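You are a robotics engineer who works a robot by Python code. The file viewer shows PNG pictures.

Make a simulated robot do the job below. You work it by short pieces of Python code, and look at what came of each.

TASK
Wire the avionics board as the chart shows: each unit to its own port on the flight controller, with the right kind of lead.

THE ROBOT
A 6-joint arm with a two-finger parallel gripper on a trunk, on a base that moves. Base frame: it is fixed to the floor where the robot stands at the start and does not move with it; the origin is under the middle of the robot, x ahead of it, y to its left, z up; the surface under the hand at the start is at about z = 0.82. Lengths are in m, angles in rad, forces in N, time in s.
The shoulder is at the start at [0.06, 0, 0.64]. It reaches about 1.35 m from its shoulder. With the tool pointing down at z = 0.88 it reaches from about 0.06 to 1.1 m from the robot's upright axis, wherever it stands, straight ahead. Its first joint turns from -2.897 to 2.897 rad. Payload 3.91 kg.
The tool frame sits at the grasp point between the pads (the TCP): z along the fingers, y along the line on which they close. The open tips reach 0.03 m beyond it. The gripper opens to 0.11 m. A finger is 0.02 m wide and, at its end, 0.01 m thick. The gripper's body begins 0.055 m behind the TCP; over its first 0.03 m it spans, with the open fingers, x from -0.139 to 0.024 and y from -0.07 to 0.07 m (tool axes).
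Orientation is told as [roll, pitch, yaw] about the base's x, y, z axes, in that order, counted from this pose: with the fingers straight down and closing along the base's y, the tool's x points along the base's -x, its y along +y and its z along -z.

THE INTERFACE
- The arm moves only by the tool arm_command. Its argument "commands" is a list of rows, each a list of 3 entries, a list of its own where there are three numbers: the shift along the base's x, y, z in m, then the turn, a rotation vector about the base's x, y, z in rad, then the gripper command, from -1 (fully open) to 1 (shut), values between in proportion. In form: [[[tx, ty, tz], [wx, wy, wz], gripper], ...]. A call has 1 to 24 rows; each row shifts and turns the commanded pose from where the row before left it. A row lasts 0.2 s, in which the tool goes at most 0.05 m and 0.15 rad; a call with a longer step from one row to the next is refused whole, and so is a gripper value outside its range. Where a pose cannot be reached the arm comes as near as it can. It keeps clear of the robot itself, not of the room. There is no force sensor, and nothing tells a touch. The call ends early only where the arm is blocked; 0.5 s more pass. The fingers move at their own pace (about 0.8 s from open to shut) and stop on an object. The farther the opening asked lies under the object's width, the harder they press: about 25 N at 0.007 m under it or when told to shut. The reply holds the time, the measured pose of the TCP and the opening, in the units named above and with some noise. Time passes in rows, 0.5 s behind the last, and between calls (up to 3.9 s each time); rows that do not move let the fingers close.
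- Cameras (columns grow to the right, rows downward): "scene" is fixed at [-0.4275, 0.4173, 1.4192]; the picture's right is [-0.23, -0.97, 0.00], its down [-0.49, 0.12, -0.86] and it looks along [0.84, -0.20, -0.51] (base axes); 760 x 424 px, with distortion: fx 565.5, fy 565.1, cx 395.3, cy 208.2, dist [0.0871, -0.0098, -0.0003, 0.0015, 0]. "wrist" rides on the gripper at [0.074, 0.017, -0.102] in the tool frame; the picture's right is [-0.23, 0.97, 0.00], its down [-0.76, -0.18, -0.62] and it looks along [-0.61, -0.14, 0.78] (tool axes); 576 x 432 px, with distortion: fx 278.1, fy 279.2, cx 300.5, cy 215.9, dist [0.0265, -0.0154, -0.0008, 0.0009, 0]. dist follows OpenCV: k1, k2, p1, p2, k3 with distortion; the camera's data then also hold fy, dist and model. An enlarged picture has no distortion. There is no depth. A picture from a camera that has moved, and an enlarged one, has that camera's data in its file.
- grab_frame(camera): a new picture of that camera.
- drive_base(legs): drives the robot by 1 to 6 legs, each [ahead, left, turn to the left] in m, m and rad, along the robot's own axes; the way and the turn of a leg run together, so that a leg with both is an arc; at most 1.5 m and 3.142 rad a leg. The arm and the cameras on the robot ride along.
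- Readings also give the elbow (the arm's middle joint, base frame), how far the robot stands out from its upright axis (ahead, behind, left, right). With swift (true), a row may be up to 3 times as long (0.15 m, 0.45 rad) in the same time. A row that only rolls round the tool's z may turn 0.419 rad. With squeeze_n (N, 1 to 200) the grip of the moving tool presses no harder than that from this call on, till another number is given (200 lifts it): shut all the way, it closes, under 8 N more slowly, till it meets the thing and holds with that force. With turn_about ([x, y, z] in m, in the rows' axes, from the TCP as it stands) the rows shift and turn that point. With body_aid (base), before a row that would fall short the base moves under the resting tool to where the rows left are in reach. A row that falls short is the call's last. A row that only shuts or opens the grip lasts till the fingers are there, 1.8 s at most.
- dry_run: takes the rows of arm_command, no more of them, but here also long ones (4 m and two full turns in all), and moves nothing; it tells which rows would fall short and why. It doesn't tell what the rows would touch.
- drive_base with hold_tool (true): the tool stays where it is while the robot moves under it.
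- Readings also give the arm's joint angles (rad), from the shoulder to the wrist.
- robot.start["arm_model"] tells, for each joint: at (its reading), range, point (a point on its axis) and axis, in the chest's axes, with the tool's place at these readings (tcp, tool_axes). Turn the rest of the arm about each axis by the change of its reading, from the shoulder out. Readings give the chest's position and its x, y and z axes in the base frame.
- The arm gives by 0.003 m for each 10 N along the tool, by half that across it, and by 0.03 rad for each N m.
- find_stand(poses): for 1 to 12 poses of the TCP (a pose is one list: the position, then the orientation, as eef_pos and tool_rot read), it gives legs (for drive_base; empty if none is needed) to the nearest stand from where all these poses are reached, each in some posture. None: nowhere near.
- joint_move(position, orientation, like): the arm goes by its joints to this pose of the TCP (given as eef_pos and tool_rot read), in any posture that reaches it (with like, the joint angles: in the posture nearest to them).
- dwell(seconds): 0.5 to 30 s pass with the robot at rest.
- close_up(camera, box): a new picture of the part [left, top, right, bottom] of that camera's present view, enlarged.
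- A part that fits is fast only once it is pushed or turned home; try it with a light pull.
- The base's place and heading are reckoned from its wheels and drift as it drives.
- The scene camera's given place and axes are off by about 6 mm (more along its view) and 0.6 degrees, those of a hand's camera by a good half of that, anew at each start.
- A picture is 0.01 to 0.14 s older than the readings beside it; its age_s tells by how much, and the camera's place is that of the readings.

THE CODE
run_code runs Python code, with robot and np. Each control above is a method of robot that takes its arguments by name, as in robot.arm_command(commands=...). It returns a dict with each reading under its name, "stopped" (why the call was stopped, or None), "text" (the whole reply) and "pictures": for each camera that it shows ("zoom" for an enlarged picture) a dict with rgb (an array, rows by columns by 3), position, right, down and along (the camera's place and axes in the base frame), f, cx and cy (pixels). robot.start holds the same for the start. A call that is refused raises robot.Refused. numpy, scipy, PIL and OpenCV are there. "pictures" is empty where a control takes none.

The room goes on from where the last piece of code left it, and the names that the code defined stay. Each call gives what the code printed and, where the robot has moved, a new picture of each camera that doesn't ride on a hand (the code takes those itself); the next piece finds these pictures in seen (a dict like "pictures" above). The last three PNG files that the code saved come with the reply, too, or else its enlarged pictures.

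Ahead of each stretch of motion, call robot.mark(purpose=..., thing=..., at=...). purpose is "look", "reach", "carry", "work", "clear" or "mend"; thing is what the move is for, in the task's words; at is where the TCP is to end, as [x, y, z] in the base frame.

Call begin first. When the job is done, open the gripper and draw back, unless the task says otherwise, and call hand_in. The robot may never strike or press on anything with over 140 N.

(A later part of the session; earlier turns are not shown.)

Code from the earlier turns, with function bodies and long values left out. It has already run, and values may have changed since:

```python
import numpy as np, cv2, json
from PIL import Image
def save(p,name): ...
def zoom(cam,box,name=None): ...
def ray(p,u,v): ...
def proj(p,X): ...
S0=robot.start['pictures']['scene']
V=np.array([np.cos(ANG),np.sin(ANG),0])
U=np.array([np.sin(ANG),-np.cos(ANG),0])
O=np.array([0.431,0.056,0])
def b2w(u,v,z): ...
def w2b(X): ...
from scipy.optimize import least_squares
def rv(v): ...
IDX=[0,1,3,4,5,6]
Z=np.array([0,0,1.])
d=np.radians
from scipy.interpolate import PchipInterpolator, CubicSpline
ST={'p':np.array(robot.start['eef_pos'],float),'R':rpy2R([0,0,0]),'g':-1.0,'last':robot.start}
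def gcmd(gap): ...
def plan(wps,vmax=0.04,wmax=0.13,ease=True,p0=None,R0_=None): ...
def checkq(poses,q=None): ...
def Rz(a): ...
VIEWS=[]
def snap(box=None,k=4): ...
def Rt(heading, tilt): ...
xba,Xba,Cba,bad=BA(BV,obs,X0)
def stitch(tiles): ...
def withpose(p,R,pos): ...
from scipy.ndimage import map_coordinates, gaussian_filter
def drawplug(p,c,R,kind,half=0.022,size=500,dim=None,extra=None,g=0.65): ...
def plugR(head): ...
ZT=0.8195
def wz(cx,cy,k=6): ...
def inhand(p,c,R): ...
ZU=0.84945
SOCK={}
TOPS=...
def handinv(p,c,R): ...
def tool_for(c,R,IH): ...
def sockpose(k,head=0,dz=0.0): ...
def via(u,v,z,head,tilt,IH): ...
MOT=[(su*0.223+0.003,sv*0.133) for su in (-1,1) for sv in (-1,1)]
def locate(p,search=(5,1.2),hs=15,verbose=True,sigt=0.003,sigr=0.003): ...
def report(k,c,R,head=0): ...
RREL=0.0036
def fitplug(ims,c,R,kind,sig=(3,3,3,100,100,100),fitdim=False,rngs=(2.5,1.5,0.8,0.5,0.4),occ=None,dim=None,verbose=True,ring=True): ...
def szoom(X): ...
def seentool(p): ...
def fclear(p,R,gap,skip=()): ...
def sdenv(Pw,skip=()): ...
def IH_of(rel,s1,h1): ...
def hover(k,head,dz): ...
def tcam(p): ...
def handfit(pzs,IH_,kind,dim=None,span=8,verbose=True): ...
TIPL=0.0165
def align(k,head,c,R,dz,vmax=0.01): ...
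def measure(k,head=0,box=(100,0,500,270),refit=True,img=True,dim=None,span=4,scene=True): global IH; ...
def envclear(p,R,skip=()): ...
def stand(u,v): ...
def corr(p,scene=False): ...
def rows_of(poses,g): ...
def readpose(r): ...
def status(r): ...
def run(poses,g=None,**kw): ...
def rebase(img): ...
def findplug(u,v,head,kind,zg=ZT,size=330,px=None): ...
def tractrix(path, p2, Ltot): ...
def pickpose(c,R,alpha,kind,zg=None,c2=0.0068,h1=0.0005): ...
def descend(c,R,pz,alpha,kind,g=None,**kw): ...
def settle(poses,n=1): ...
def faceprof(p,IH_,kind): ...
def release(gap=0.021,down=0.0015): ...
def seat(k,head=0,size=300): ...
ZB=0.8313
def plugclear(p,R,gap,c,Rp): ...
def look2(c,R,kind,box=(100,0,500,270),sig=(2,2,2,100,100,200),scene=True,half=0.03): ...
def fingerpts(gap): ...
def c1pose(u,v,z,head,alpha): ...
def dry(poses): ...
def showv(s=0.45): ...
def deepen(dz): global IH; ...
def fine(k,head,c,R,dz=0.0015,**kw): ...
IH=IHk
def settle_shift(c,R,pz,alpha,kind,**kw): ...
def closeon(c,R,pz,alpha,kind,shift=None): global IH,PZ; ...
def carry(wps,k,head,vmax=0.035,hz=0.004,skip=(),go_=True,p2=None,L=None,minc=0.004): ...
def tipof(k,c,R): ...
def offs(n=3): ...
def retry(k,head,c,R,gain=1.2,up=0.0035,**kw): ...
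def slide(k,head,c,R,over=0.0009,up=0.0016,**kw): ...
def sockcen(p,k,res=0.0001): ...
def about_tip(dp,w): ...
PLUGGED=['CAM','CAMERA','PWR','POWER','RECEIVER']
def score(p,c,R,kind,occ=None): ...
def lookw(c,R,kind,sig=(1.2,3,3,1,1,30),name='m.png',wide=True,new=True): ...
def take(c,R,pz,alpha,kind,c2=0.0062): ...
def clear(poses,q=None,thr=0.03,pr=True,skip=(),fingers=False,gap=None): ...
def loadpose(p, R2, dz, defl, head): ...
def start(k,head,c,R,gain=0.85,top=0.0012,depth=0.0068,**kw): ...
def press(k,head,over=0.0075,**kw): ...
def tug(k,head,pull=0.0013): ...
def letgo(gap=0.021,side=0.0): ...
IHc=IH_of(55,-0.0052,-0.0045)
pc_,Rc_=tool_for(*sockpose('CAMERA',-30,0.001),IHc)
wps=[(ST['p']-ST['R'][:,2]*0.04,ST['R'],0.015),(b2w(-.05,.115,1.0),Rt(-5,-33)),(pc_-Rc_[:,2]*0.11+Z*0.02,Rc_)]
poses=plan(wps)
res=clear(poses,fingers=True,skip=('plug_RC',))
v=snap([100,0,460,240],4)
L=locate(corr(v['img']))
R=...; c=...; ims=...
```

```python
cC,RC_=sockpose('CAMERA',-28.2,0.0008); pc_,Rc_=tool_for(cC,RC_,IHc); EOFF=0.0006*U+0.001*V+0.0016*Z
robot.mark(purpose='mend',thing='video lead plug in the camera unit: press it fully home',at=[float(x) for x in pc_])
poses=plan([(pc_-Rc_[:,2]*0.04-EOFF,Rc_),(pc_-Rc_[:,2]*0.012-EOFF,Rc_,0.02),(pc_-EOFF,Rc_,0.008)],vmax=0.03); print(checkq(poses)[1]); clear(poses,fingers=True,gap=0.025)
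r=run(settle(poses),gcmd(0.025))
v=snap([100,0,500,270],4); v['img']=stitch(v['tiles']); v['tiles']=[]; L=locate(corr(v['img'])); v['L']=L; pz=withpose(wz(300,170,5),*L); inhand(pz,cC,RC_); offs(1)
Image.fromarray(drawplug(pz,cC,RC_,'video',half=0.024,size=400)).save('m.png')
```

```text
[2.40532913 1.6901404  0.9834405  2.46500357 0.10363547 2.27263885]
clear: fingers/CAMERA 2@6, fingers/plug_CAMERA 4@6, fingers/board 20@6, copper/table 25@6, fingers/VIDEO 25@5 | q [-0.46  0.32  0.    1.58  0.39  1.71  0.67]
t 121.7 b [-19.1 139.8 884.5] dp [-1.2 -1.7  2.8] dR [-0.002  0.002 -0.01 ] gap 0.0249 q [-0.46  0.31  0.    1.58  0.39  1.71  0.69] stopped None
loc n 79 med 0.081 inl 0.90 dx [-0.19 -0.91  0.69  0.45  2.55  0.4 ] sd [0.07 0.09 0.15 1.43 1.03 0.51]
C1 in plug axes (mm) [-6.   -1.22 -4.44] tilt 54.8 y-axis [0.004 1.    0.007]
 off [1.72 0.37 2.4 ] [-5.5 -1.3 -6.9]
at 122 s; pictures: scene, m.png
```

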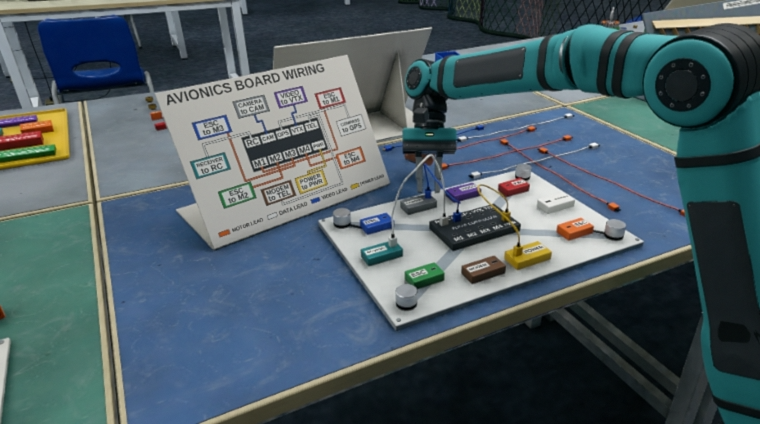

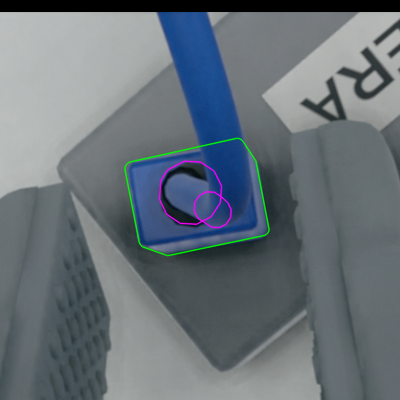

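```python
sh=0.0011*ST['R'][:,1]; IH=handinv(pz,cC,RC_); IH=(IH[0]*[1,0,1],IH[1]); p=ST['p']+sh
run([(p,ST['R'])]*3,[ST['g'],ST['g'],1.0]); PZ=[]
c,R=measure('CAMERA',-28.2,refit=False,img=False); offs(1)
ST['ins']=(ST['p'],ST['R'],tipof('CAMERA',c,R)[2]*1e-3)
p,R2,top=ST['ins']; run([loadpose(p,R2,z,df,-28.2) for z,df in ((0.003,0.003),(0.0065,0.006),(0.0088,0.008),(0.0088,0.008))])
c,R=measure('CAMERA',-28.2,refit=False); offs(1)
```

```text
t 122.5 b [-21.2 141.1 884.1] dp [-0.7 -0.5  2.4] dR [-0.004  0.002 -0.009] gap 0.0132 q [-0.46  0.32  0.    1.58  0.39  1.71  0.69] stopped None
loc n 77 med 0.082 inl 0.91 dx [-0.4  -1.89 -0.17 -0.41  3.54  0.85] sd [0.07 0.09 0.16 1.47 1.08 0.51]
C1 in plug axes (mm) [-5.99  0.05 -4.44] tilt 54.8 y-axis [0.004 1.    0.007]
tip-socket (u,v,z) mm [ 0.26 -0.35 -7.06] rot err mrad (u,v,z) [-1. -1.  0.]
 off [1.82 0.11 2.04] [-6.2 -2.6 -6.9]
t 123.4 b [-20.6 140.1 884.5] dp [ 0.4 -1.8 11.2] dR [ 0.006  0.008 -0.01 ] gap 0.0132 q [-0.46  0.31  0.    1.59  0.39  1.7   0.68] stopped None
loc n 77 med 0.080 inl 0.91 dx [ 0.44 -1.32  0.51  0.42  1.27  1.13] sd [0.07 0.09 0.15 1.47 1.05 0.5 ]
C1 in plug axes (mm) [-5.99  0.05 -4.44] tilt 54.8 y-axis [0.004 1.    0.007]
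tip-socket (u,v,z) mm [ 0.17 -0.38 -7.97] rot err mrad (u,v,z) [11.  3. -1.]
 off [2.39 1.23 9.98] [-10.3  10.1  -7.5]
at 123 s; pictures: scene, m.png
```

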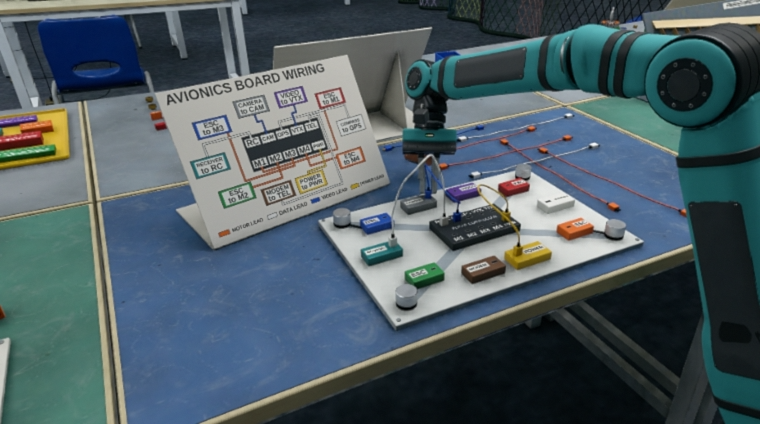

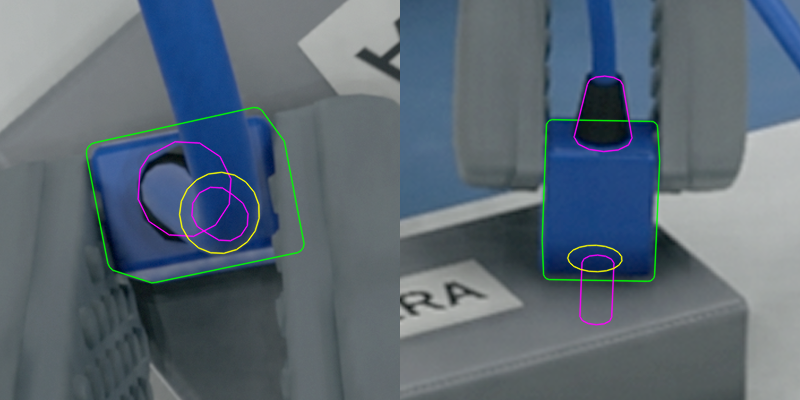

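```python
def seedpx(u,v): return proj(S0,b2w(u,v,0.826))[0]
Cf=findplug(0,0,0,'motor',px=seedpx(.303,.318)); Cn=findplug(.3158,-.0474,180,'motor'); Df=findplug(0,0,3,'motor',px=seedpx(.357,.232))
Image.fromarray(np.hstack([a[2] for a in (Cf,Cn,Df)])).save('a.png')
pg,Rg=pickpose(Cf[0],Cf[1],55,'motor',c2=0.0063); print(envclear(pg,Rg))
def prepick(pg,Rg,R): return [(pg+Z*0.032-0.012*R[:,0]-EOFF,Rg,0.025),(pg+Z*0.016-0.006*R[:,0]-EOFF,Rg,0.01)]
wps=[(ST['p']+Z*0.008-ST['R'][:,2]*0.04,ST['R'],0.02),(b2w(.06,.21,.98),Rt(-22,-15)),(b2w(.25,.27,.94),Rt(-5,38))]+prepick(pg,Rg,Cf[1])
poses=plan(wps); qs,m=checkq(poses); print(len(poses),m); print(np.round(qs[::2][:,IDX],2)); res=clear(poses,fingers=True,skip=('plug_CAMERA',))
```

```text
fit n [81] [0] med 0.130 inl 0.61 dx [ -1.99   0.58  -0.     0.06   0.1  -33.07] sd [ 0.13  0.1   0.01  1.    1.   19.59] dr 0.00 
motor [317.4 328.9 824.5] [-1.9  0.   0. ]
fit n [88] [0] med 0.107 inl 0.80 dx [  0.06  -0.36  -0.    -0.11  -0.07 -20.8 ] sd [ 0.11  0.08  0.01  1.    1.   18.03] dr 0.00 
motor [315.4 -47.5 824.5] [178.8  -0.   -0. ]
fit n [84] [0] med 0.219 inl 0.53 dx [-1.97  1.57 -0.    0.06  0.06 28.68] sd [ 0.13  0.12  0.01  1.    1.   25.96] dr 0.00 
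motor [371.  240.3 824.5] [4.6 0.  0. ]
cam/table 8, cam/board 15
20 [2.40276009 1.57413554 0.63107611 1.90922748 0.24437185 1.97649554]
[[-0.46  0.32  1.58  0.38  1.7   0.68]
 [-0.44  0.33  1.49  0.37  1.76  0.68]
 [-0.41  0.31  1.39  0.21  1.74  0.6 ]
 [-0.37  0.27  1.41  0.08  1.57  0.47]
 [-0.33  0.21  1.5  -0.01  1.31  0.36]
 [-0.27  0.15  1.62 -0.05  1.02  0.25]
 [-0.2   0.12  1.73 -0.05  0.7   0.11]
 [-0.13  0.11  1.83  0.07  0.43 -0.08]
 [-0.08  0.13  1.9   0.44  0.22 -0.51]
 [-0.07  0.16  1.93  0.92  0.14 -0.99]]
clear: fingers/CAMERA 4@0, fingers/table 15@19, cam/board 20@19, fingers/board 21@0, cam/table 22@19, copper/table 29@0 | q [-0.07  0.17  0.    1.93  0.95  0.14 -1.03]
at 123 s; pictures: a.png
```

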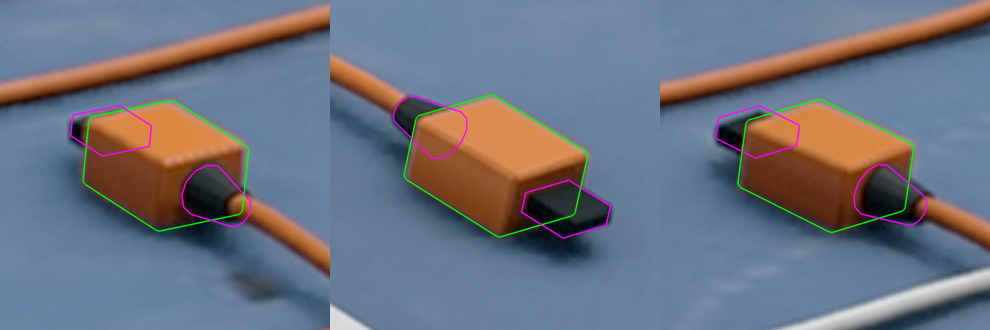

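```python
p,R2,top=ST['ins']; ST['seat']=loadpose(p,R2,0.0008,0,-28.2)
run([loadpose(p,R2,0.004,0.0035,-28.2)]); letgo(0.022)
Rq=plugR(2); pg,Rg=pickpose(Cf[0],Rq,54,'motor',c2=0.0063)
wps=[(ST['p']-ST['R'][:,2]*0.04,ST['R'],0.02),(b2w(.06,.21,.98),Rt(-22,-15)),(b2w(.25,.27,.94),Rt(-3,38))]+prepick(pg,Rg,Rq)
def reach(wps,pg,thing,skip=(),g0=None,minc=0.001,gap=0.027,n0=5,vmax=0.04):
    poses=plan(wps,vmax=vmax); qs,m=checkq(poses); print(len(poses),np.round(m,2)); res=clear(poses,fingers=True,skip=skip)
    assert m.min()>0.02 and min([a for (k,o),(a,n) in res.items() if n>0]+[1])>minc
    robot.mark(purpose='reach',thing=thing,at=[float(x) for x in pg]); poses=settle(poses,1)
    return run(poses,[ST['g']]*n0+[gcmd(gap)]*(len(poses)-n0))
r=reach(wps,pg,'motor lead, far plug',skip=('plug_CAMERA',))
Image.fromarray(np.hstack([seat('CAMERA',-28.2),seat('CAM')])).save('a.png')
c,R,pz=lookw(Cf[0],Cf[1],'motor'); print((seentool(pz)[0]-ST['p'])*1e3)
```

```text
t 123.9 b [-20.8 140.1 884.5] dp [-0.7 -1.3  6.6] dR [ 0.002  0.001 -0.01 ] gap 0.0132 q [-0.46  0.31  0.    1.59  0.39  1.7   0.68] stopped None
t 124.8 b [-20.9 140.1 884.8] dp [-1.7 -1.   3.9] dR [-0.002  0.001 -0.006] gap 0.0221 q [-0.46  0.31  0.    1.59  0.39  1.71  0.68] stopped None
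20 [2.41 1.57 0.64 1.84 0.23 1.86]
clear: fingers/CAMERA 12@0, fingers/table 15@19, cam/table 25@19, fingers/board 28@0, fingers/VIDEO 28@0 | q [-0.05  0.17  0.    1.92  1.02  0.21 -1.14]
t 129.7 b [321.2 296.  863.4] dp [-1.2 -3.7  3.3] dR [ 0.009 -0.002 -0.001] gap 0.0269 q [-0.04  0.16  0.    1.92  1.03  0.22 -1.14] stopped None
CAMERA face height 0.14 [ 0.36 -0.19]
CAM face height 0.21 [0.18 0.01]
scores [np.int64(81), np.int64(78), np.int64(74), np.int64(81), np.int64(27), np.int64(74), np.int64(21), np.int64(12), np.int64(22)] plug [318.8 329.9 823.9] [-1.9  0.   0. ]
C1 in plug axes (mm) [-12.69  -0.69  13.69] tilt 54.1 y-axis [-0.07   0.998  0.007]
[ 1.17440402 -1.8964123   3.16531574]
at 130 s; pictures: scene, a.png, m.png
```

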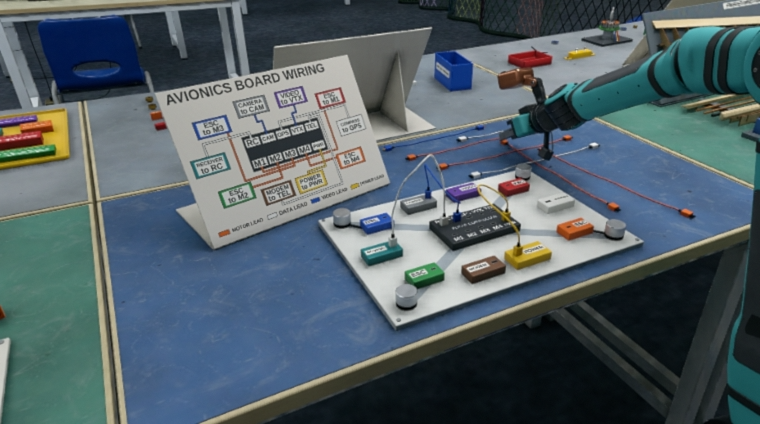

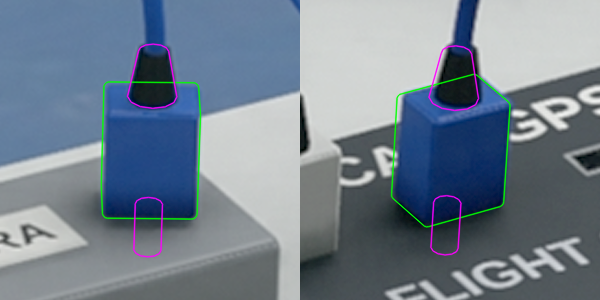

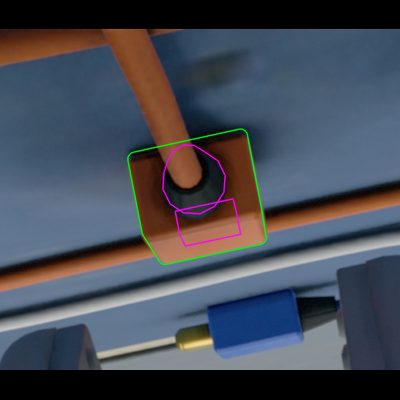

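```python
def chan(rgb,kind):
    c=rgb.astype(np.float32); r,g,b=c[...,0],c[...,1],c[...,2]
    if kind=='video': return (b-0.3*r-0.7*g)/50
    if kind=='motor': return (r-0.6*b-0.2*g)/90
    if kind=='power': return (0.5*(r+g)-0.8*b)/90
    return np.sqrt(r+10)*0.16
pz=VIEWS[-1]['pz']
for k in [x for x in pz if x.startswith('_')]: del pz[k]
c,R,pz=lookw(Cf[0],Cf[1],'motor',new=False,wide=False,sig=(1.2,3,3,1,1,60))
```

```text
scores [np.int64(77), np.int64(18), np.int64(77), np.int64(78), np.int64(78)] plug [318.7 329.5 824. ] [-1.  0.  0.]
C1 in plug axes (mm) [-12.29  -0.58  13.6 ] tilt 54.1 y-axis [-0.055  0.998  0.007]
at 130 s; pictures: m.png
```

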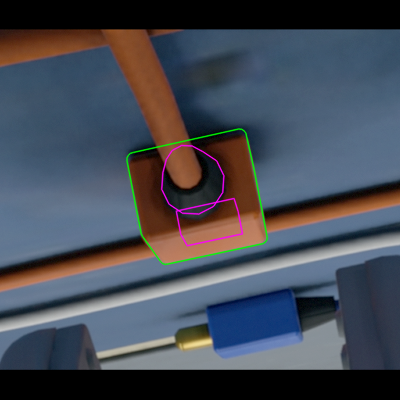

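```python
s=robot.grab_frame(camera='scene')['pictures']['scene']; w=robot.grab_frame(camera='wrist')['pictures']['wrist']
Image.fromarray(s['rgb']).resize((1520,848),Image.LANCZOS).save('s.png'); Image.fromarray(w['rgb']).resize((1152,864),Image.LANCZOS).save('w.png')
drawp=drawplug(pz,c,R,'motor',half=0.02,size=600); Image.fromarray(drawp).save('m.png')
print({k:(round(v[0]*1e3,1),round(v[1]*1e3,1),v[2]) for k,v in SOCK.items()})
```

```text
{'RC': (np.float64(-55.1), np.float64(19.3), 'data'), 'CAM': (np.float64(-26.2), np.float64(19.2), 'video'), 'GPS': (np.float64(2.7), np.float64(19.2), 'data'), 'VTX': (31.5, 19.0, 'video'), 'TEL': (np.float64(60.4), np.float64(18.8), 'data'), 'M1': (np.float64(-55.3), np.float64(-20.6), 'motor'), 'M2': (np.float64(-26.4), np.float64(-20.7), 'motor'), 'M3': (np.float64(2.5), np.float64(-20.7), 'motor'), 'M4': (np.float64(31.4), np.float64(-20.8), 'motor'), 'PWR': (np.float64(60.3), np.float64(-20.9), 'power'), 'blue': (np.float64(-144.5), np.float64(94.5), 'motor'), 'CAMERA': (np.float64(-29.8), np.float64(124.0), 'video'), 'VIDEO': (np.float64(35.9), np.float64(123.8), 'video'), 'red': (np.float64(150.6), np.float64(93.8), 'motor'), 'COMPASS': (np.float64(180.1), np.float64(-1.1), 'data'), 'orange': (np.float64(150.1), np.float64(-95.5), 'motor'), 'POWER': (np.float64(7.8), np.float64(-125.3), 'power'), 'MODEM': (np.float64(-40.5), np.float64(-125.1), 'data'), 'green': (np.float64(-145.1), np.float64(-94.9), 'motor'), 'RECEIVER': (np.float64(-174.6), np.float64(-0.1), 'data')}
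at 130 s; pictures: s.png, w.png, m.png
```

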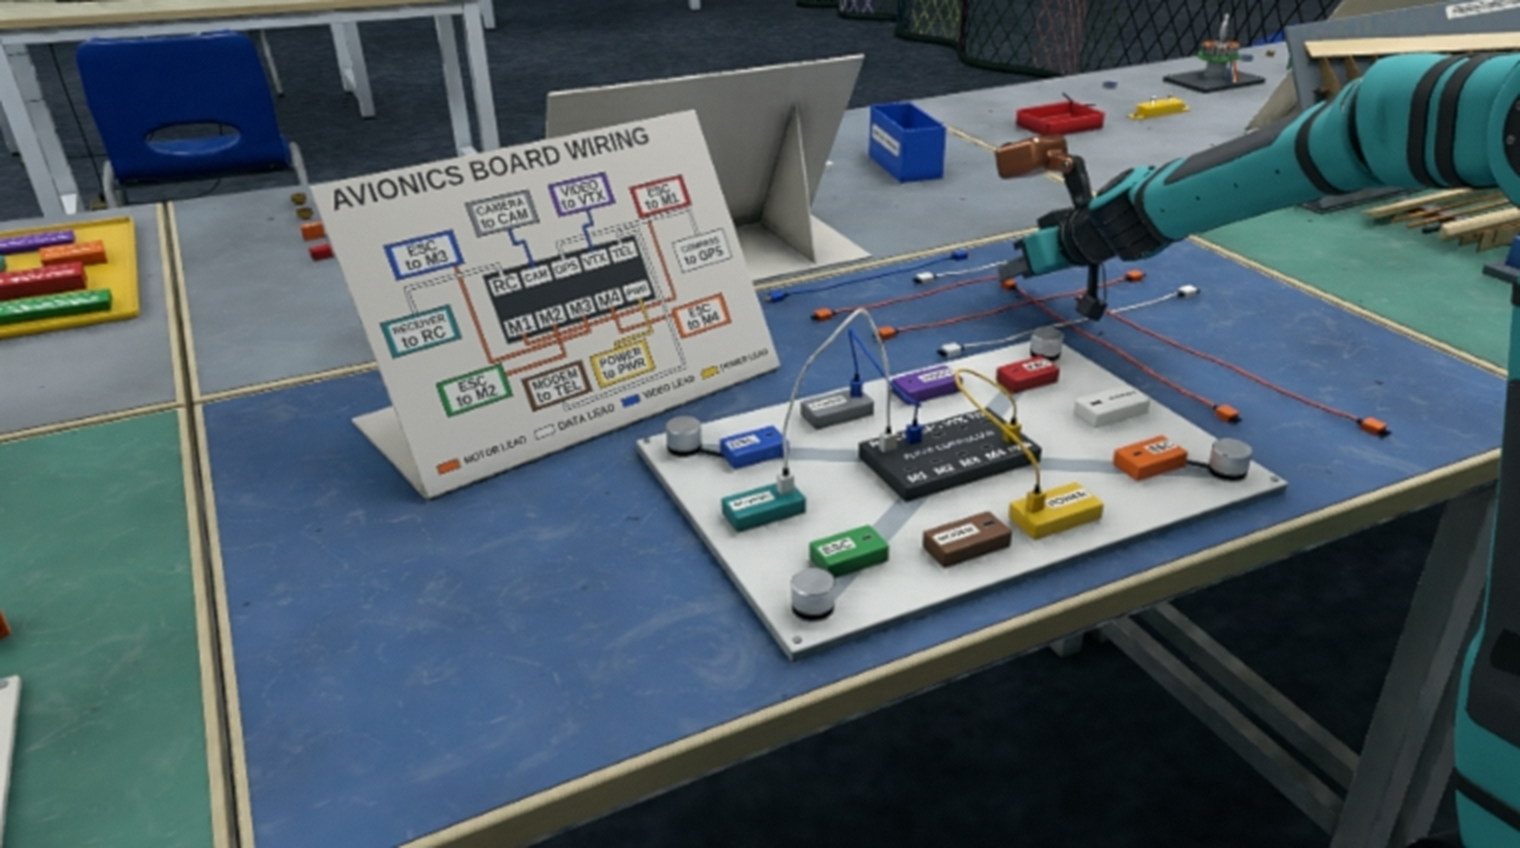

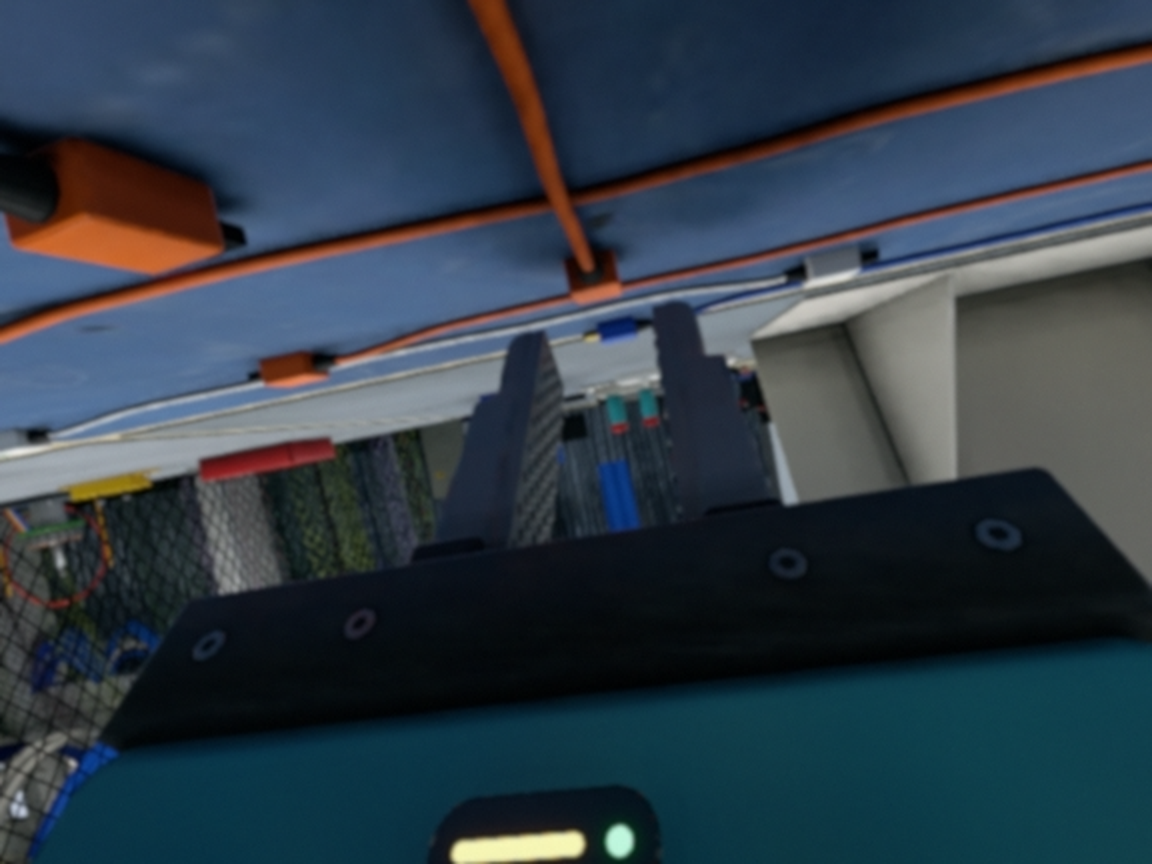

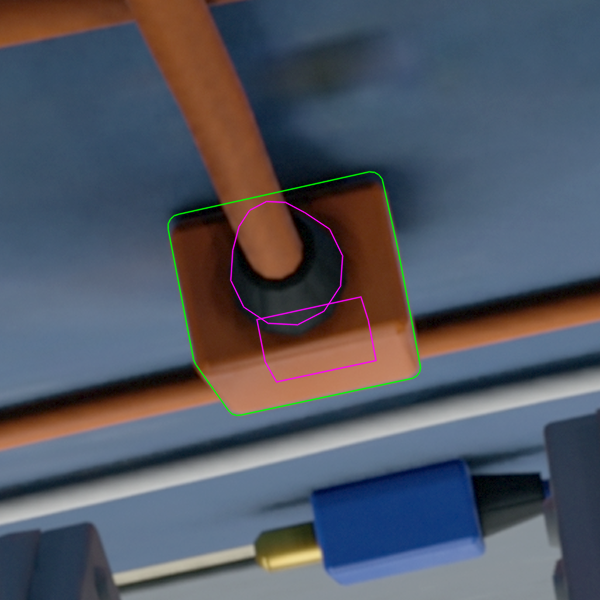

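```python
cA=c+Z*0.0005; RA=plugR(1.5)
descend(cA,RA,pz,54,'motor',c2=0.0062,h1=0.0006)
c,R,pz=lookw(cA,R,'motor',wide=False)
sh=settle_shift(c+Z*0.0003,R,pz,54,'motor',c2=0.0062,h1=0.0005); print('shift',np.round(sh*1e3,1), np.round(np.array([U,V,Z])@sh*1e3,1))
```

```text
t 130.7 b [320.5 304.3 846.6] dp [ 0.2 -3.3  3.9] dR [ 0.007 -0.     0.   ] gap 0.0269 q [-0.05  0.19  0.    1.93  1.08  0.2  -1.2 ] stopped None
scores [np.int64(74), np.int64(74), np.int64(60), np.int64(74), np.int64(60)] plug [318.6 329.6 824. ] [-2.7  0.   0. ]
C1 in plug axes (mm) [-4.98 -0.2  -4.03] tilt 53.8 y-axis [-0.076  0.997 -0.001]
shift [-0.6  0.1 -0.1] [-0.2 -0.6 -0.1]
at 131 s; pictures: scene, m.png
```

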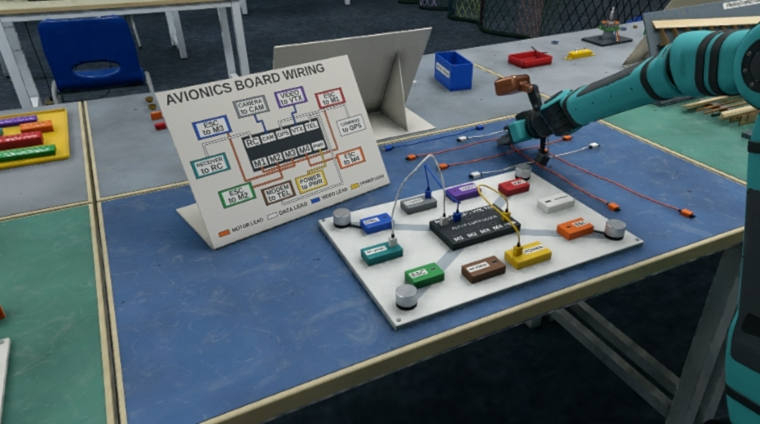

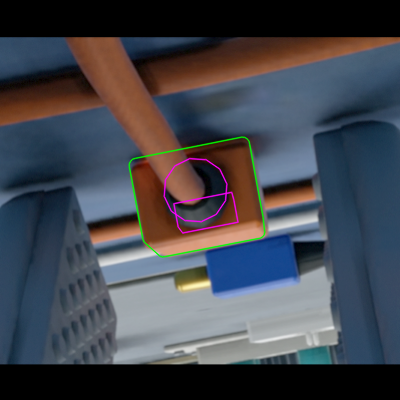

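```python
closeon(c+Z*0.0003,R,pz,54,'motor',None)
print(IH[0]*1e3)
```

```text
t 131.2 b [320.3 304.2 846.4] dp [ 0.1 -3.1  3.7] dR [ 0.007 -0.     0.   ] gap 0.0132 q [-0.05  0.19  0.    1.93  1.08  0.2  -1.2 ] stopped None
ring n 9 med 0.08 dr -0.07 rel cands [(np.float64(54.3), 1.47), (np.float64(51.8), 0.81), (np.float64(57.9), 0.22), (np.float64(56.7), 0.16)]
C1 in plug axes (mm) [-4.61  0.61 -2.36] tilt 54.3 y-axis [-0.  1. -0.]
[ 5.39425528 -0.60816385 32.36069217]
at 131 s; pictures: scene, m.png
```

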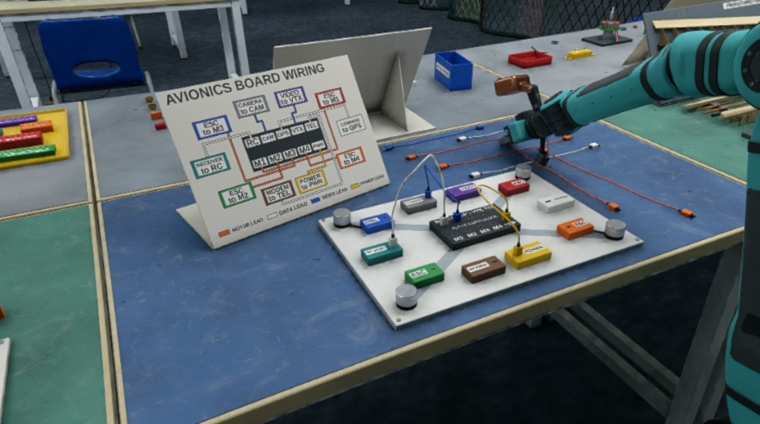

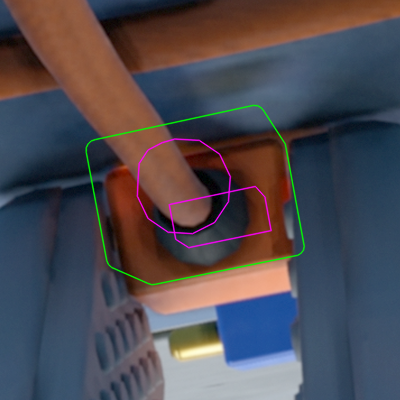

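```python
p=PZ[0]; pt,Rt_=seentool(p)
IHg=IH_of(54,-0.0047,-0.0045); c,R=pt+Rt_@IHg[0],Rt_@IHg[1]
Image.fromarray(drawplug(p,c,R,'motor',half=0.016,size=800)).save('m.png')
```

```text
at 131 s; pictures: m.png
```

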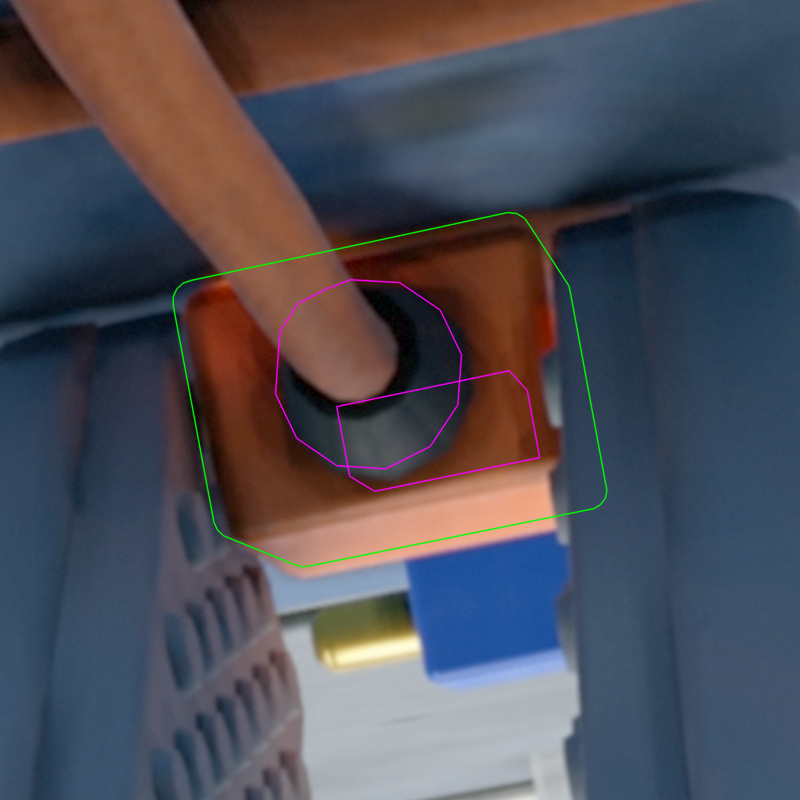

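```python
def ringsamples(p,c,R,dim,kind,rng):
    view=(p['position']-c)@R; view/=np.linalg.norm(view)
    if view[0]>-0.85: return []
    key='_w'+kind
    if key not in p: p[key]=gaussian_filter(np.log((p['rgb'][...,0] if kind=='motor' else p['rgb'].max(2)).astype(np.float32)+15),0.7)
    ch=p[key]; out=[]; pxmm=p['f']/((c-p['position'])@p['along'])*1e-3; rng=max(2.5,rng*pxmm); cc=proj(p,c+R@[-dim[0]/2,0,0])[0]
    for a in np.linspace(0,2*np.pi,36,endpoint=False):
        e=np.array([0,np.cos(a),np.sin(a)])
        if -view[0]*0.21+e@view<-0.02: continue
        q=proj(p,c+R@(np.array([-dim[0]/2,0,0])+RREL*e))[0]; n=(q-cc)/np.linalg.norm(q-cc); k=np.arange(-rng-1,rng+1.01,0.5); pts=q+k[:,None]*n
        pr=map_coordinates(ch,[pts[:,1],pts[:,0]],order=1); gq=gaussian_filter(np.gradient(pr)*2,1.0); m=2+np.argmax(gq[2:-2])
        if gq[m]<(0.04 if kind=='motor' else 0.08) or gq[m]<gq[m-1] or gq[m]<gq[m+1]: continue
        den=gq[m-1]-2*gq[m]+gq[m+1]; kk=k[m]+(0.25*(gq[m-1]-gq[m+1])/den if den<0 else 0); out.append((e,n,q+kk*n,pxmm))
    return out
def rearfit(q,IH_,kind,dim,rngs=(2.5,1.5,0.8,0.5)):
    # centre of the rear face from the relief's ring (depth kept); best of several starts
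    c0,R=IH_; best=None
    for off,rr in [((0,0),rngs),((0,0),(0.8,0.5,0.5))]+[(o,(0.8,0.5,0.5)) for o in ((0,1),(0,-1),(1,0),(-1,0),(0,2),(0,-2))]:
        c=c0+R@np.r_[0,off]*1e-3; ok=True
        for rng in rr:
            E=ringsamples(q,c,R,dim,kind,rng)
            if len(E)<6: ok=False; break
            e,n,qq,pm=[np.array([a[m] for a in E]) for m in range(4)]
            vd=c-R[:,0]*dim[0]/2-q['position']; vd/=np.linalg.norm(vd); b1=np.cross(vd,R[:,2]); b1/=np.linalg.norm(b1); b2=np.cross(vd,b1)
            fr=lambda x: np.r_[((proj(q,c+(x[0]*b1+x[1]*b2)*1e-3+(np.array([-dim[0]/2,0,0])+(RREL+x[2]*1e-3)*e)@R.T)-qq)*n).sum(1)/pm,x[2]*0.5]
            s=least_squares(fr,np.zeros(3),loss='cauchy',f_scale=max(0.08,rng*0.2)); c=c+(s.x[0]*b1+s.x[1]*b2)*1e-3
        if not ok: continue
        sc=(abs(s.fun[:-1])<0.12).sum()-10*max(0,abs(s.x[2])-0.15)
        if best is None or sc>best[0]: best=(sc,c,len(E),np.median(abs(s.fun)),s.x[2])
        if sc>=20: break
    return best[1:]
IH=handfit(PZ,IH_of(54,-0.0047,-0.0045),'motor'); c,R=pt+Rt_@IH[0],Rt_@IH[1]; inhand(p,c,R); print(IH[0]*1e3)
Image.fromarray(drawplug(p,c,R,'motor',half=0.016,size=800)).save('m.png')
```

```text
ring n 26 med 0.05 dr 0.06 rel cands [(np.float64(53.0), 2.79), (np.float64(55.8), 0.09), (np.float64(56.5), 0.08), (np.float64(56.7), 0.08)]
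C1 in plug axes (mm) [-4.86 -0.22 -4.9 ] tilt 53.0 y-axis [-0.  1. -0.]
[ 3.16742616  0.21805946 30.93328731]
at 131 s; pictures: m.png
```

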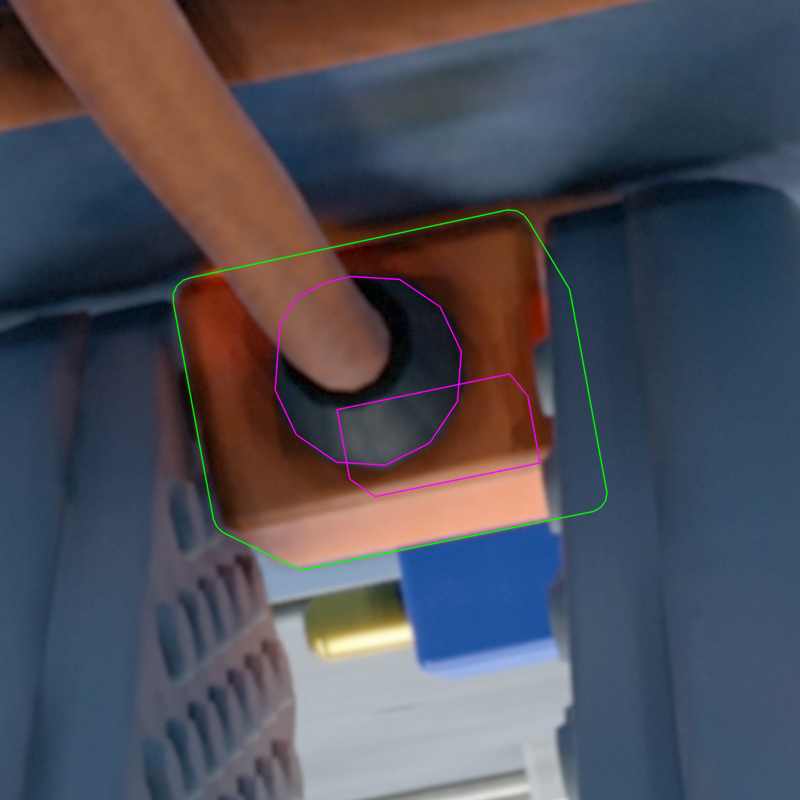

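```python
zs=zoom('scene',[370,140,550,270],'z.png')
print(zs['rgb'].shape)
im=Image.fromarray(zs['rgb']); im=im.resize((im.width*2,im.height*2),Image.LANCZOS); im.save('z.png'); print(im.size)
```

```text
(422, 760, 3)
(1520, 844)
at 131 s; pictures: z.png
```

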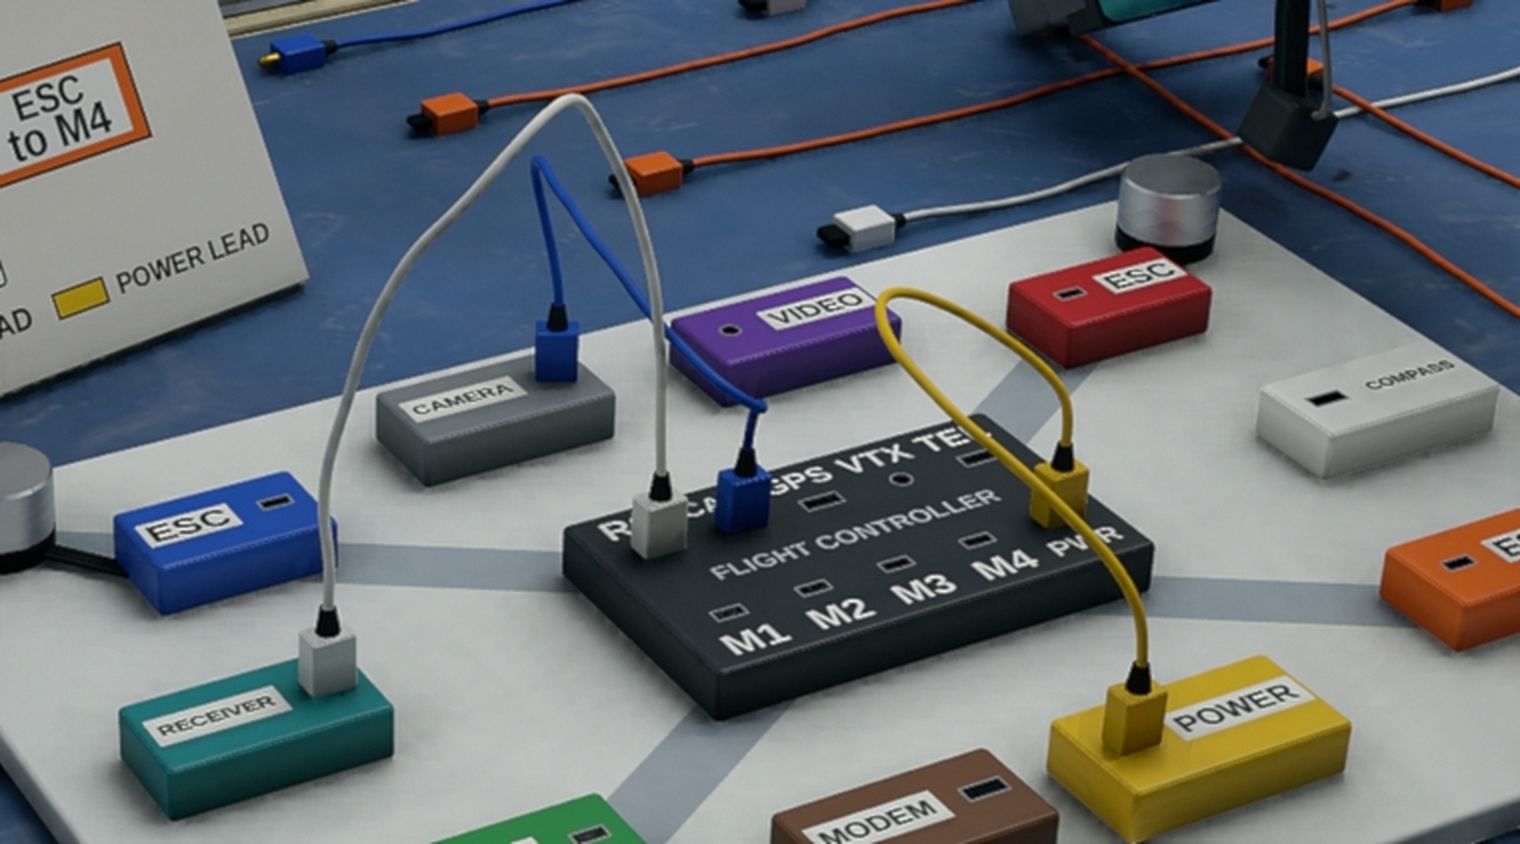

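```python
zs2=withpose(zs,*Cba[3])
def arch3(p,pts,k1,k2,Lc=None,n=24,w=1.0):
    pts=np.array(pts,float); A=b2w(*SOCK[k1][:2],ZU+0.026); B=b2w(*SOCK[k2][:2],ZU+0.026)
    s=np.r_[0,np.cumsum(np.linalg.norm(np.diff(pts,axis=0),axis=1))]; f=PchipInterpolator(s/s[-1],pts); dense=f(np.linspace(0,1,600))
    from scipy.spatial import cKDTree; T=cKDTree(dense)
    dA=np.linalg.norm(A-p['position']); dB=np.linalg.norm(B-p['position']); X0=[]
    for t in np.linspace(0,1,n+1)[1:-1]:
        o,dd=ray(p,*f(t)); X0.append(o+dd/np.linalg.norm(dd)*(dA*(1-t)+dB*t-0.04*np.sin(np.pi*t)))
    def res(x):
        X=np.vstack([A,x.reshape(-1,3),B]); uv=proj(p,X[1:-1]); dist,_=T.query(uv); seg=np.diff(X,axis=0); l=np.linalg.norm(seg,axis=1); t=np.vstack([Z,seg/l[:,None],-Z])
        return np.r_[dist*0.5,(l-(Lc/n if Lc else l.mean()))*2000,np.diff(t,axis=0).ravel()*8*w]
    r=least_squares(res,np.ravel(X0),x_scale=0.001,max_nfev=200); X=np.vstack([A,r.x.reshape(-1,3),B]); print('cost %.1f len %.3f'%(r.cost,np.linalg.norm(np.diff(X,axis=0),axis=1).sum())); return X
Y=np.array([(1065,445),(1066,405),(1040,365),(985,325),(930,298),(898,291),(880,310),(893,350),(940,402),(1000,455),(1060,505),(1110,560),(1140,610),(1141,665)])/2
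for Lc in (0.21,0.23,0.25):
    X=arch3(zs2,Y,'PWR','POWER',Lc); print(np.round(w2b(X)[::3]*1e3).astype(int).tolist())
Wt=np.array([(660,475),(660,380),(655,280),(630,190),(600,120),(572,98),(545,115),(490,175),(410,255),(365,340),(330,450),(325,530),(328,608)])/2
X=arch3(zs2,Wt,'RC','RECEIVER',0.301); print(np.round(w2b(X)[::3]*1e3).astype(int).tolist())
Bl=np.array([(748,450),(752,420),(763,406),(720,378),(665,325),(600,248),(560,190),(538,158),(538,195),(552,250),(557,303)])/2
X=arch3(zs2,Bl,'CAM','CAMERA',0.232,w=0.5); print(np.round(w2b(X)[::3]*1e3).astype(int).tolist())
Image.fromarray(np.zeros((8,8,3),np.uint8)).save('n.png')
```

```text
cost 69.9 len 0.220
[[60, -21, 875], [52, -15, 901], [32, -6, 918], [6, -7, 923], [-3, -31, 918], [0, -58, 912], [5, -84, 906], [9, -109, 896], [8, -125, 875]]
cost 41.0 len 0.235
[[60, -21, 875], [51, -15, 902], [30, -6, 920], [3, -8, 931], [-12, -32, 929], [-10, -60, 922], [-2, -87, 913], [6, -111, 900], [8, -125, 875]]
cost 31.2 len 0.251
[[60, -21, 875], [49, -17, 904], [26, -11, 924], [-2, -15, 938], [-21, -39, 940], [-22, -70, 934], [-13, -97, 923], [1, -118, 904], [8, -125, 875]]
cost 28.7 len 0.303
[[-55, 19, 875], [-54, 25, 913], [-57, 32, 950], [-70, 33, 985], [-103, 22, 994], [-135, 14, 976], [-159, 9, 948], [-172, 3, 913], [-175, 0, 875]]
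cost 9.2 len 0.232
[[-26, 19, 875], [-33, 9, 901], [-53, 13, 921], [-63, 34, 937], [-63, 62, 945], [-56, 90, 943], [-45, 112, 929], [-36, 123, 904], [-30, 124, 875]]
at 131 s; pictures: n.png
```

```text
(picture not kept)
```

```python
print(TOPS, MOT)
wps=[(ST['p']+Z*0.02-V*0.003,ST['R'],0.02),via(0.295,0.285,0.915,15,42,IH),via(0.215,0.185,0.985,60,20,IH),via(0.10,0.055,1.01,125,-5,IH),via(-0.01,-0.045,0.99,170,-27,IH),via(-0.055,-0.055,0.945,180,-37,IH),via(-0.052,-0.043,0.897,180,-37,IH)]
pb=carry(wps,'M2',180,p2=(0.315,-0.0475),L=0.372,go_=False,minc=0.0)
qs,m=checkq(pb); print(np.round(qs[::2],2))
# pick of plug 2 afterwards
for (u,v) in ((0.245,-0.05),(0.23,-0.05),(0.25,-0.045)):
    for al in (54,48):
        pg,Rg=pickpose(b2w(u,v,ZB+0.005),plugR(-90),al,'motor',c2=0.0063); print(u,v,al,envclear(pg,Rg),'|',fclear(pg,Rg,0.025))
Image.fromarray(np.zeros((8,8,3),np.uint8)).save('n.png')
```

```text
{'FC': (-73, 78, -45, 42), 'blue': (-193, -133, 80, 110), 'CAMERA': (-87, -18, 107, 139), 'VIDEO': (22, 91, 107, 139), 'red': (137, 196, 79, 109), 'COMPASS': (165, 233, -19, 15), 'orange': (136, 195, -111, -80), 'POWER': (-5, 68, -145, -108), 'MODEM': (-98, -29, -143, -109), 'green': (-192, -133, -110, -79), 'RECEIVER': (-232, -162, -17.2, 17.3)} [(-0.22, -0.133), (-0.22, 0.133), (0.226, -0.133), (0.226, 0.133)]
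34 [1.92 1.14 0.33 1.86 0.54 0.73]
clear: fingers/table 8@0, fingers/FC 12@33, copper/MODEM 16@33, copper/board 18@33, copper/POWER 18@33, cam/table 19@0 | q [-0.84 -0.28  0.    2.24 -0.56  0.7  -2.19]
seated: copper/MODEM 8, copper/board 9
plug2 track [[315, -48], [315, -8], [315, -8], [315, -8], [315, -8], [311, -8], [253, -12], [251, -13]] end [251. -13.] cable min clear (np.float64(-0.0053738157379280335), 'COMPASS', array([251., -13.]))
[[-0.05  0.19  0.    1.92  1.01  0.19 -1.12]
 [-0.04  0.14  0.    1.83  0.61  0.46 -0.82]
 [-0.03  0.11  0.    1.75  0.51  0.75 -0.87]
 [-0.04  0.1   0.    1.68  0.46  0.97 -0.99]
 [-0.07  0.09  0.    1.63  0.39  1.17 -1.12]
 [-0.12  0.09  0.    1.59  0.32  1.33 -1.25]
 [-0.18  0.06  0.    1.6   0.24  1.39 -1.41]
 [-0.24  0.03  0.    1.62  0.16  1.43 -1.57]
 [-0.32 -0.01  0.    1.64  0.07  1.45 -1.73]
 [-0.4  -0.04  0.    1.68 -0.03  1.47 -1.87]
 [-0.5  -0.1   0.    1.74 -0.11  1.43 -2.01]
 [-0.6  -0.18  0.    1.83 -0.19  1.33 -2.11]
 [-0.71 -0.25  0.    1.92 -0.27  1.22 -2.2 ]
 [-0.83 -0.3   0.    2.   -0.36  1.11 -2.27]
 [-0.94 -0.33  0.    2.14 -0.53  0.88 -2.18]
 [-0.89 -0.29  0.    2.21 -0.56  0.76 -2.17]
 [-0.84 -0.28  0.    2.24 -0.56  0.71 -2.2 ]]
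0.245 -0.05 54 cam/FC -7, cam/plug_PWR 4 | board 0.5 COMPASS 2.5 orange 12.1
0.245 -0.05 48 cam/plug_PWR 6, cam/FC 10 | board 0.5 COMPASS 2.5 table 12.3
0.23 -0.05 54 cam/FC -7, cam/plug_PWR -4 | board 0.5 COMPASS 2.5 orange 3.7
0.23 -0.05 48 cam/plug_PWR -4, cam/FC 9 | board 0.5 COMPASS 2.5 orange 5.8
0.25 -0.045 54 cam/FC -3, cam/plug_PWR 8 | COMPASS -2.5 board 0.5 table 12.3
0.25 -0.045 48 cam/plug_PWR 10, cam/FC 10 | COMPASS -0.9 board 0.5 table 12.3
at 131 s; pictures: n.png
```

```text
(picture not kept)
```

```python
def trail(poses,p2,Lc,re=0.010):
    # poses: tool poses; Lc: cable length between the two reliefs
    A=[w2b(p+R@(IH[0]-IH[1][:,0]*(0.017+re))) for p,R in poses]; A=np.array(A)
    P=np.vstack([a+np.linspace(0,1,6)[:-1,None]*(b-a) for a,b in zip(A[:-1],A[1:])]+[A[-1:]])
    p2=np.array(p2,float); tr=[]; slack=[]; worst=(9,)
    for a in P:
        zg=(ZB if -0.257<p2[0]<0.262 and abs(p2[1])<0.175 else ZT)+0.005; h=a[2]-zg; reach=np.sqrt(max((Lc-re)**2-h*h,1e-6))+0.017
        dd=p2-a[:2]; n=np.linalg.norm(dd); slack.append(reach-n)
        if n>reach: p2=a[:2]+dd/n*reach
        tr.append(p2.copy()); s=np.linspace(0,1,30)[:,None]; C=np.r_[p2,zg]*(1-s)+a*s
        for k,x in sdenv(O+C[:,:1]*U+C[:,1:2]*V+C[:,2:]*Z,('table','board')).items():
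            if x.min()<worst[0]: worst=(round(x.min(),4),k,np.round(p2*1e3))
    tr=np.array(tr); print('plug2',np.round(tr[::max(5,len(tr)//55*5)]*1e3).astype(int).tolist(),'end',np.round(tr[-1]*1e3),'\nslack',np.round(np.array(slack)[::10]*1e3).astype(int).tolist(),'cable clear',worst); return tr
wps=[(ST['p']+Z*0.02-V*0.004,ST['R'],0.02),via(0.295,0.280,0.915,15,42,IH),via(0.215,0.180,0.985,60,20,IH),via(0.10,0.045,1.01,125,-5,IH),via(-0.005,-0.055,0.985,170,-27,IH),via(-0.055,-0.065,0.945,180,-37,IH),via(-0.052,-0.045,0.897,180,-37,IH)]
pb=carry(wps,'M2',180,go_=False,minc=0.0); tr=trail(pb,(0.315,-0.0475),0.343)
for rel in (34,38,42,46):
    print(rel,envclear(*tool_for(*sockpose('green',180),IH_of(rel,-0.0047,-0.0045))))
for (u,v) in ((0.255,-0.05),(0.245,-0.05),(0.27,-0.05),(0.30,-0.05)):
    for al in (54,50,46):
        pg,Rg=pickpose(b2w(u,v,(ZB if u<0.262 else ZT)+0.005),plugR(-90),al,'motor',c2=0.0063); print(u,v,al,envclear(pg,Rg),'|',fclear(pg,Rg,0.025))
Image.fromarray(np.zeros((8,8,3),np.uint8)).save('n.png')
```

```text
34 [1.9  1.13 0.33 1.86 0.54 0.74]
clear: fingers/table 8@0, fingers/FC 12@33, copper/MODEM 16@33, copper/board 18@33, copper/POWER 18@33, cam/table 19@0 | q [-0.84 -0.28  0.    2.24 -0.56  0.7  -2.19]
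seated: copper/MODEM 8, copper/board 9
plug2 [[315, -48], [315, -48], [315, -48], [315, -48], [315, -48], [315, -48], [315, -48], [315, -48], [315, -48], [266, -48], [263, -48], [263, -48]] end [263. -48.] 
slack [3, 21, 42, 54, 62, 70, 76, 76, 70, 58, 42, 24, 0, -3, -1, 31, 51] cable clear (np.float64(0.0059), 'plug_PWR', array([263., -48.]))
34 copper/table -11, block/board 36
38 copper/table -4, body/motor0 39
42 copper/table 2, body/motor0 42
46 copper/table 12, body/motor0 45
0.255 -0.05 54 cam/FC 2, cam/board 11 | board 0.5 COMPASS 2.5 table 12.3
0.255 -0.05 50 cam/FC 5, cam/plug_PWR 15 | board 0.5 COMPASS 2.5 table 12.3
0.255 -0.05 46 cam/plug_PWR 16, cam/FC 16 | board 0.5 COMPASS 2.5 table 12.3
0.245 -0.05 54 cam/FC -7, cam/plug_PWR 4 | board 0.5 COMPASS 2.5 orange 12.1
0.245 -0.05 50 cam/FC 4, cam/plug_PWR 5 | board 0.5 COMPASS 2.5 table 12.3
0.245 -0.05 46 cam/plug_PWR 6, cam/FC 15 | board 0.5 COMPASS 2.5 table 12.3
0.27 -0.05 54 cam/board -1, body/COMPASS 8 | board -5.4 table 0.5 COMPASS 2.5
0.27 -0.05 50 cam/board 10, body/COMPASS 13 | board -5.2 table 0.5 COMPASS 2.5
0.27 -0.05 46 body/COMPASS 18, body/orange 18 | board -5.7 table 0.5 COMPASS 2.5
0.3 -0.05 54 cam/board -1, body/COMPASS 8 | table 0.5 board 9.7 COMPASS 12.7
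0.3 -0.05 50 body/motor2 9, cam/board 10 | table 0.5 board 11.4 COMPASS 16.5
0.3 -0.05 46 body/motor2 10, cam/COMPASS 13 | table 0.5 board 12.7 COMPASS 20.3
at 131 s; pictures: n.png
```

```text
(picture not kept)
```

```python
wps=[(ST['p']+Z*0.02-V*0.004,ST['R'],0.02),via(0.29,0.285,0.92,15,42,IH),via(0.205,0.19,0.995,60,20,IH),via(0.09,0.055,1.015,125,-5,IH),via(-0.003,-0.045,0.99,168,-27,IH),via(-0.042,-0.062,0.968,180,-37,IH)]
pb=plan(wps,vmax=0.035); qs,m=checkq(pb); print(len(pb),np.round(m,2)); clear(pb,fingers=True); tr=trail(pb,(0.315,-0.0475),0.343)
robot.mark(purpose='carry',thing='orange motor lead plug to M2',at=[float(x) for x in hover('M2',180,-0.0075)[0]])
run(pb)
zs=zoom('scene',[380,120,680,288],'z.png'); w=robot.grab_frame(camera='wrist')['pictures']['wrist']; save(w,'w.png')
```

```text
30 [1.93 1.11 0.45 1.85 0.53 0.75]
clear: fingers/table 8@0, cam/table 18@0, cam/board 26@0 | q [-0.93 -0.36  0.    2.11 -0.5   0.92 -2.23]
plug2 [[315, -48], [315, -48], [315, -48], [315, -48], [315, -48], [315, -48], [315, -48], [315, -48], [315, -48], [315, -48], [315, -48], [315, -48], [313, -47], [291, -46], [266, -46]] end [262. -46.] 
slack [3, 17, 31, 39, 44, 50, 55, 56, 52, 43, 30, 15, -2, -2, -2] cable clear (np.float64(0.0271), 'COMPASS', array([286., -45.]))
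t 138.6 b [-40.4 -83.1 993.8] dp [ 0.5 -1.7  3. ] dR [ 0.003  0.01  -0.008] gap 0.0131 q [-0.92 -0.36  0.    2.1  -0.49  0.93 -2.24] stopped None
at 139 s; pictures: scene, z.png, w.png
```

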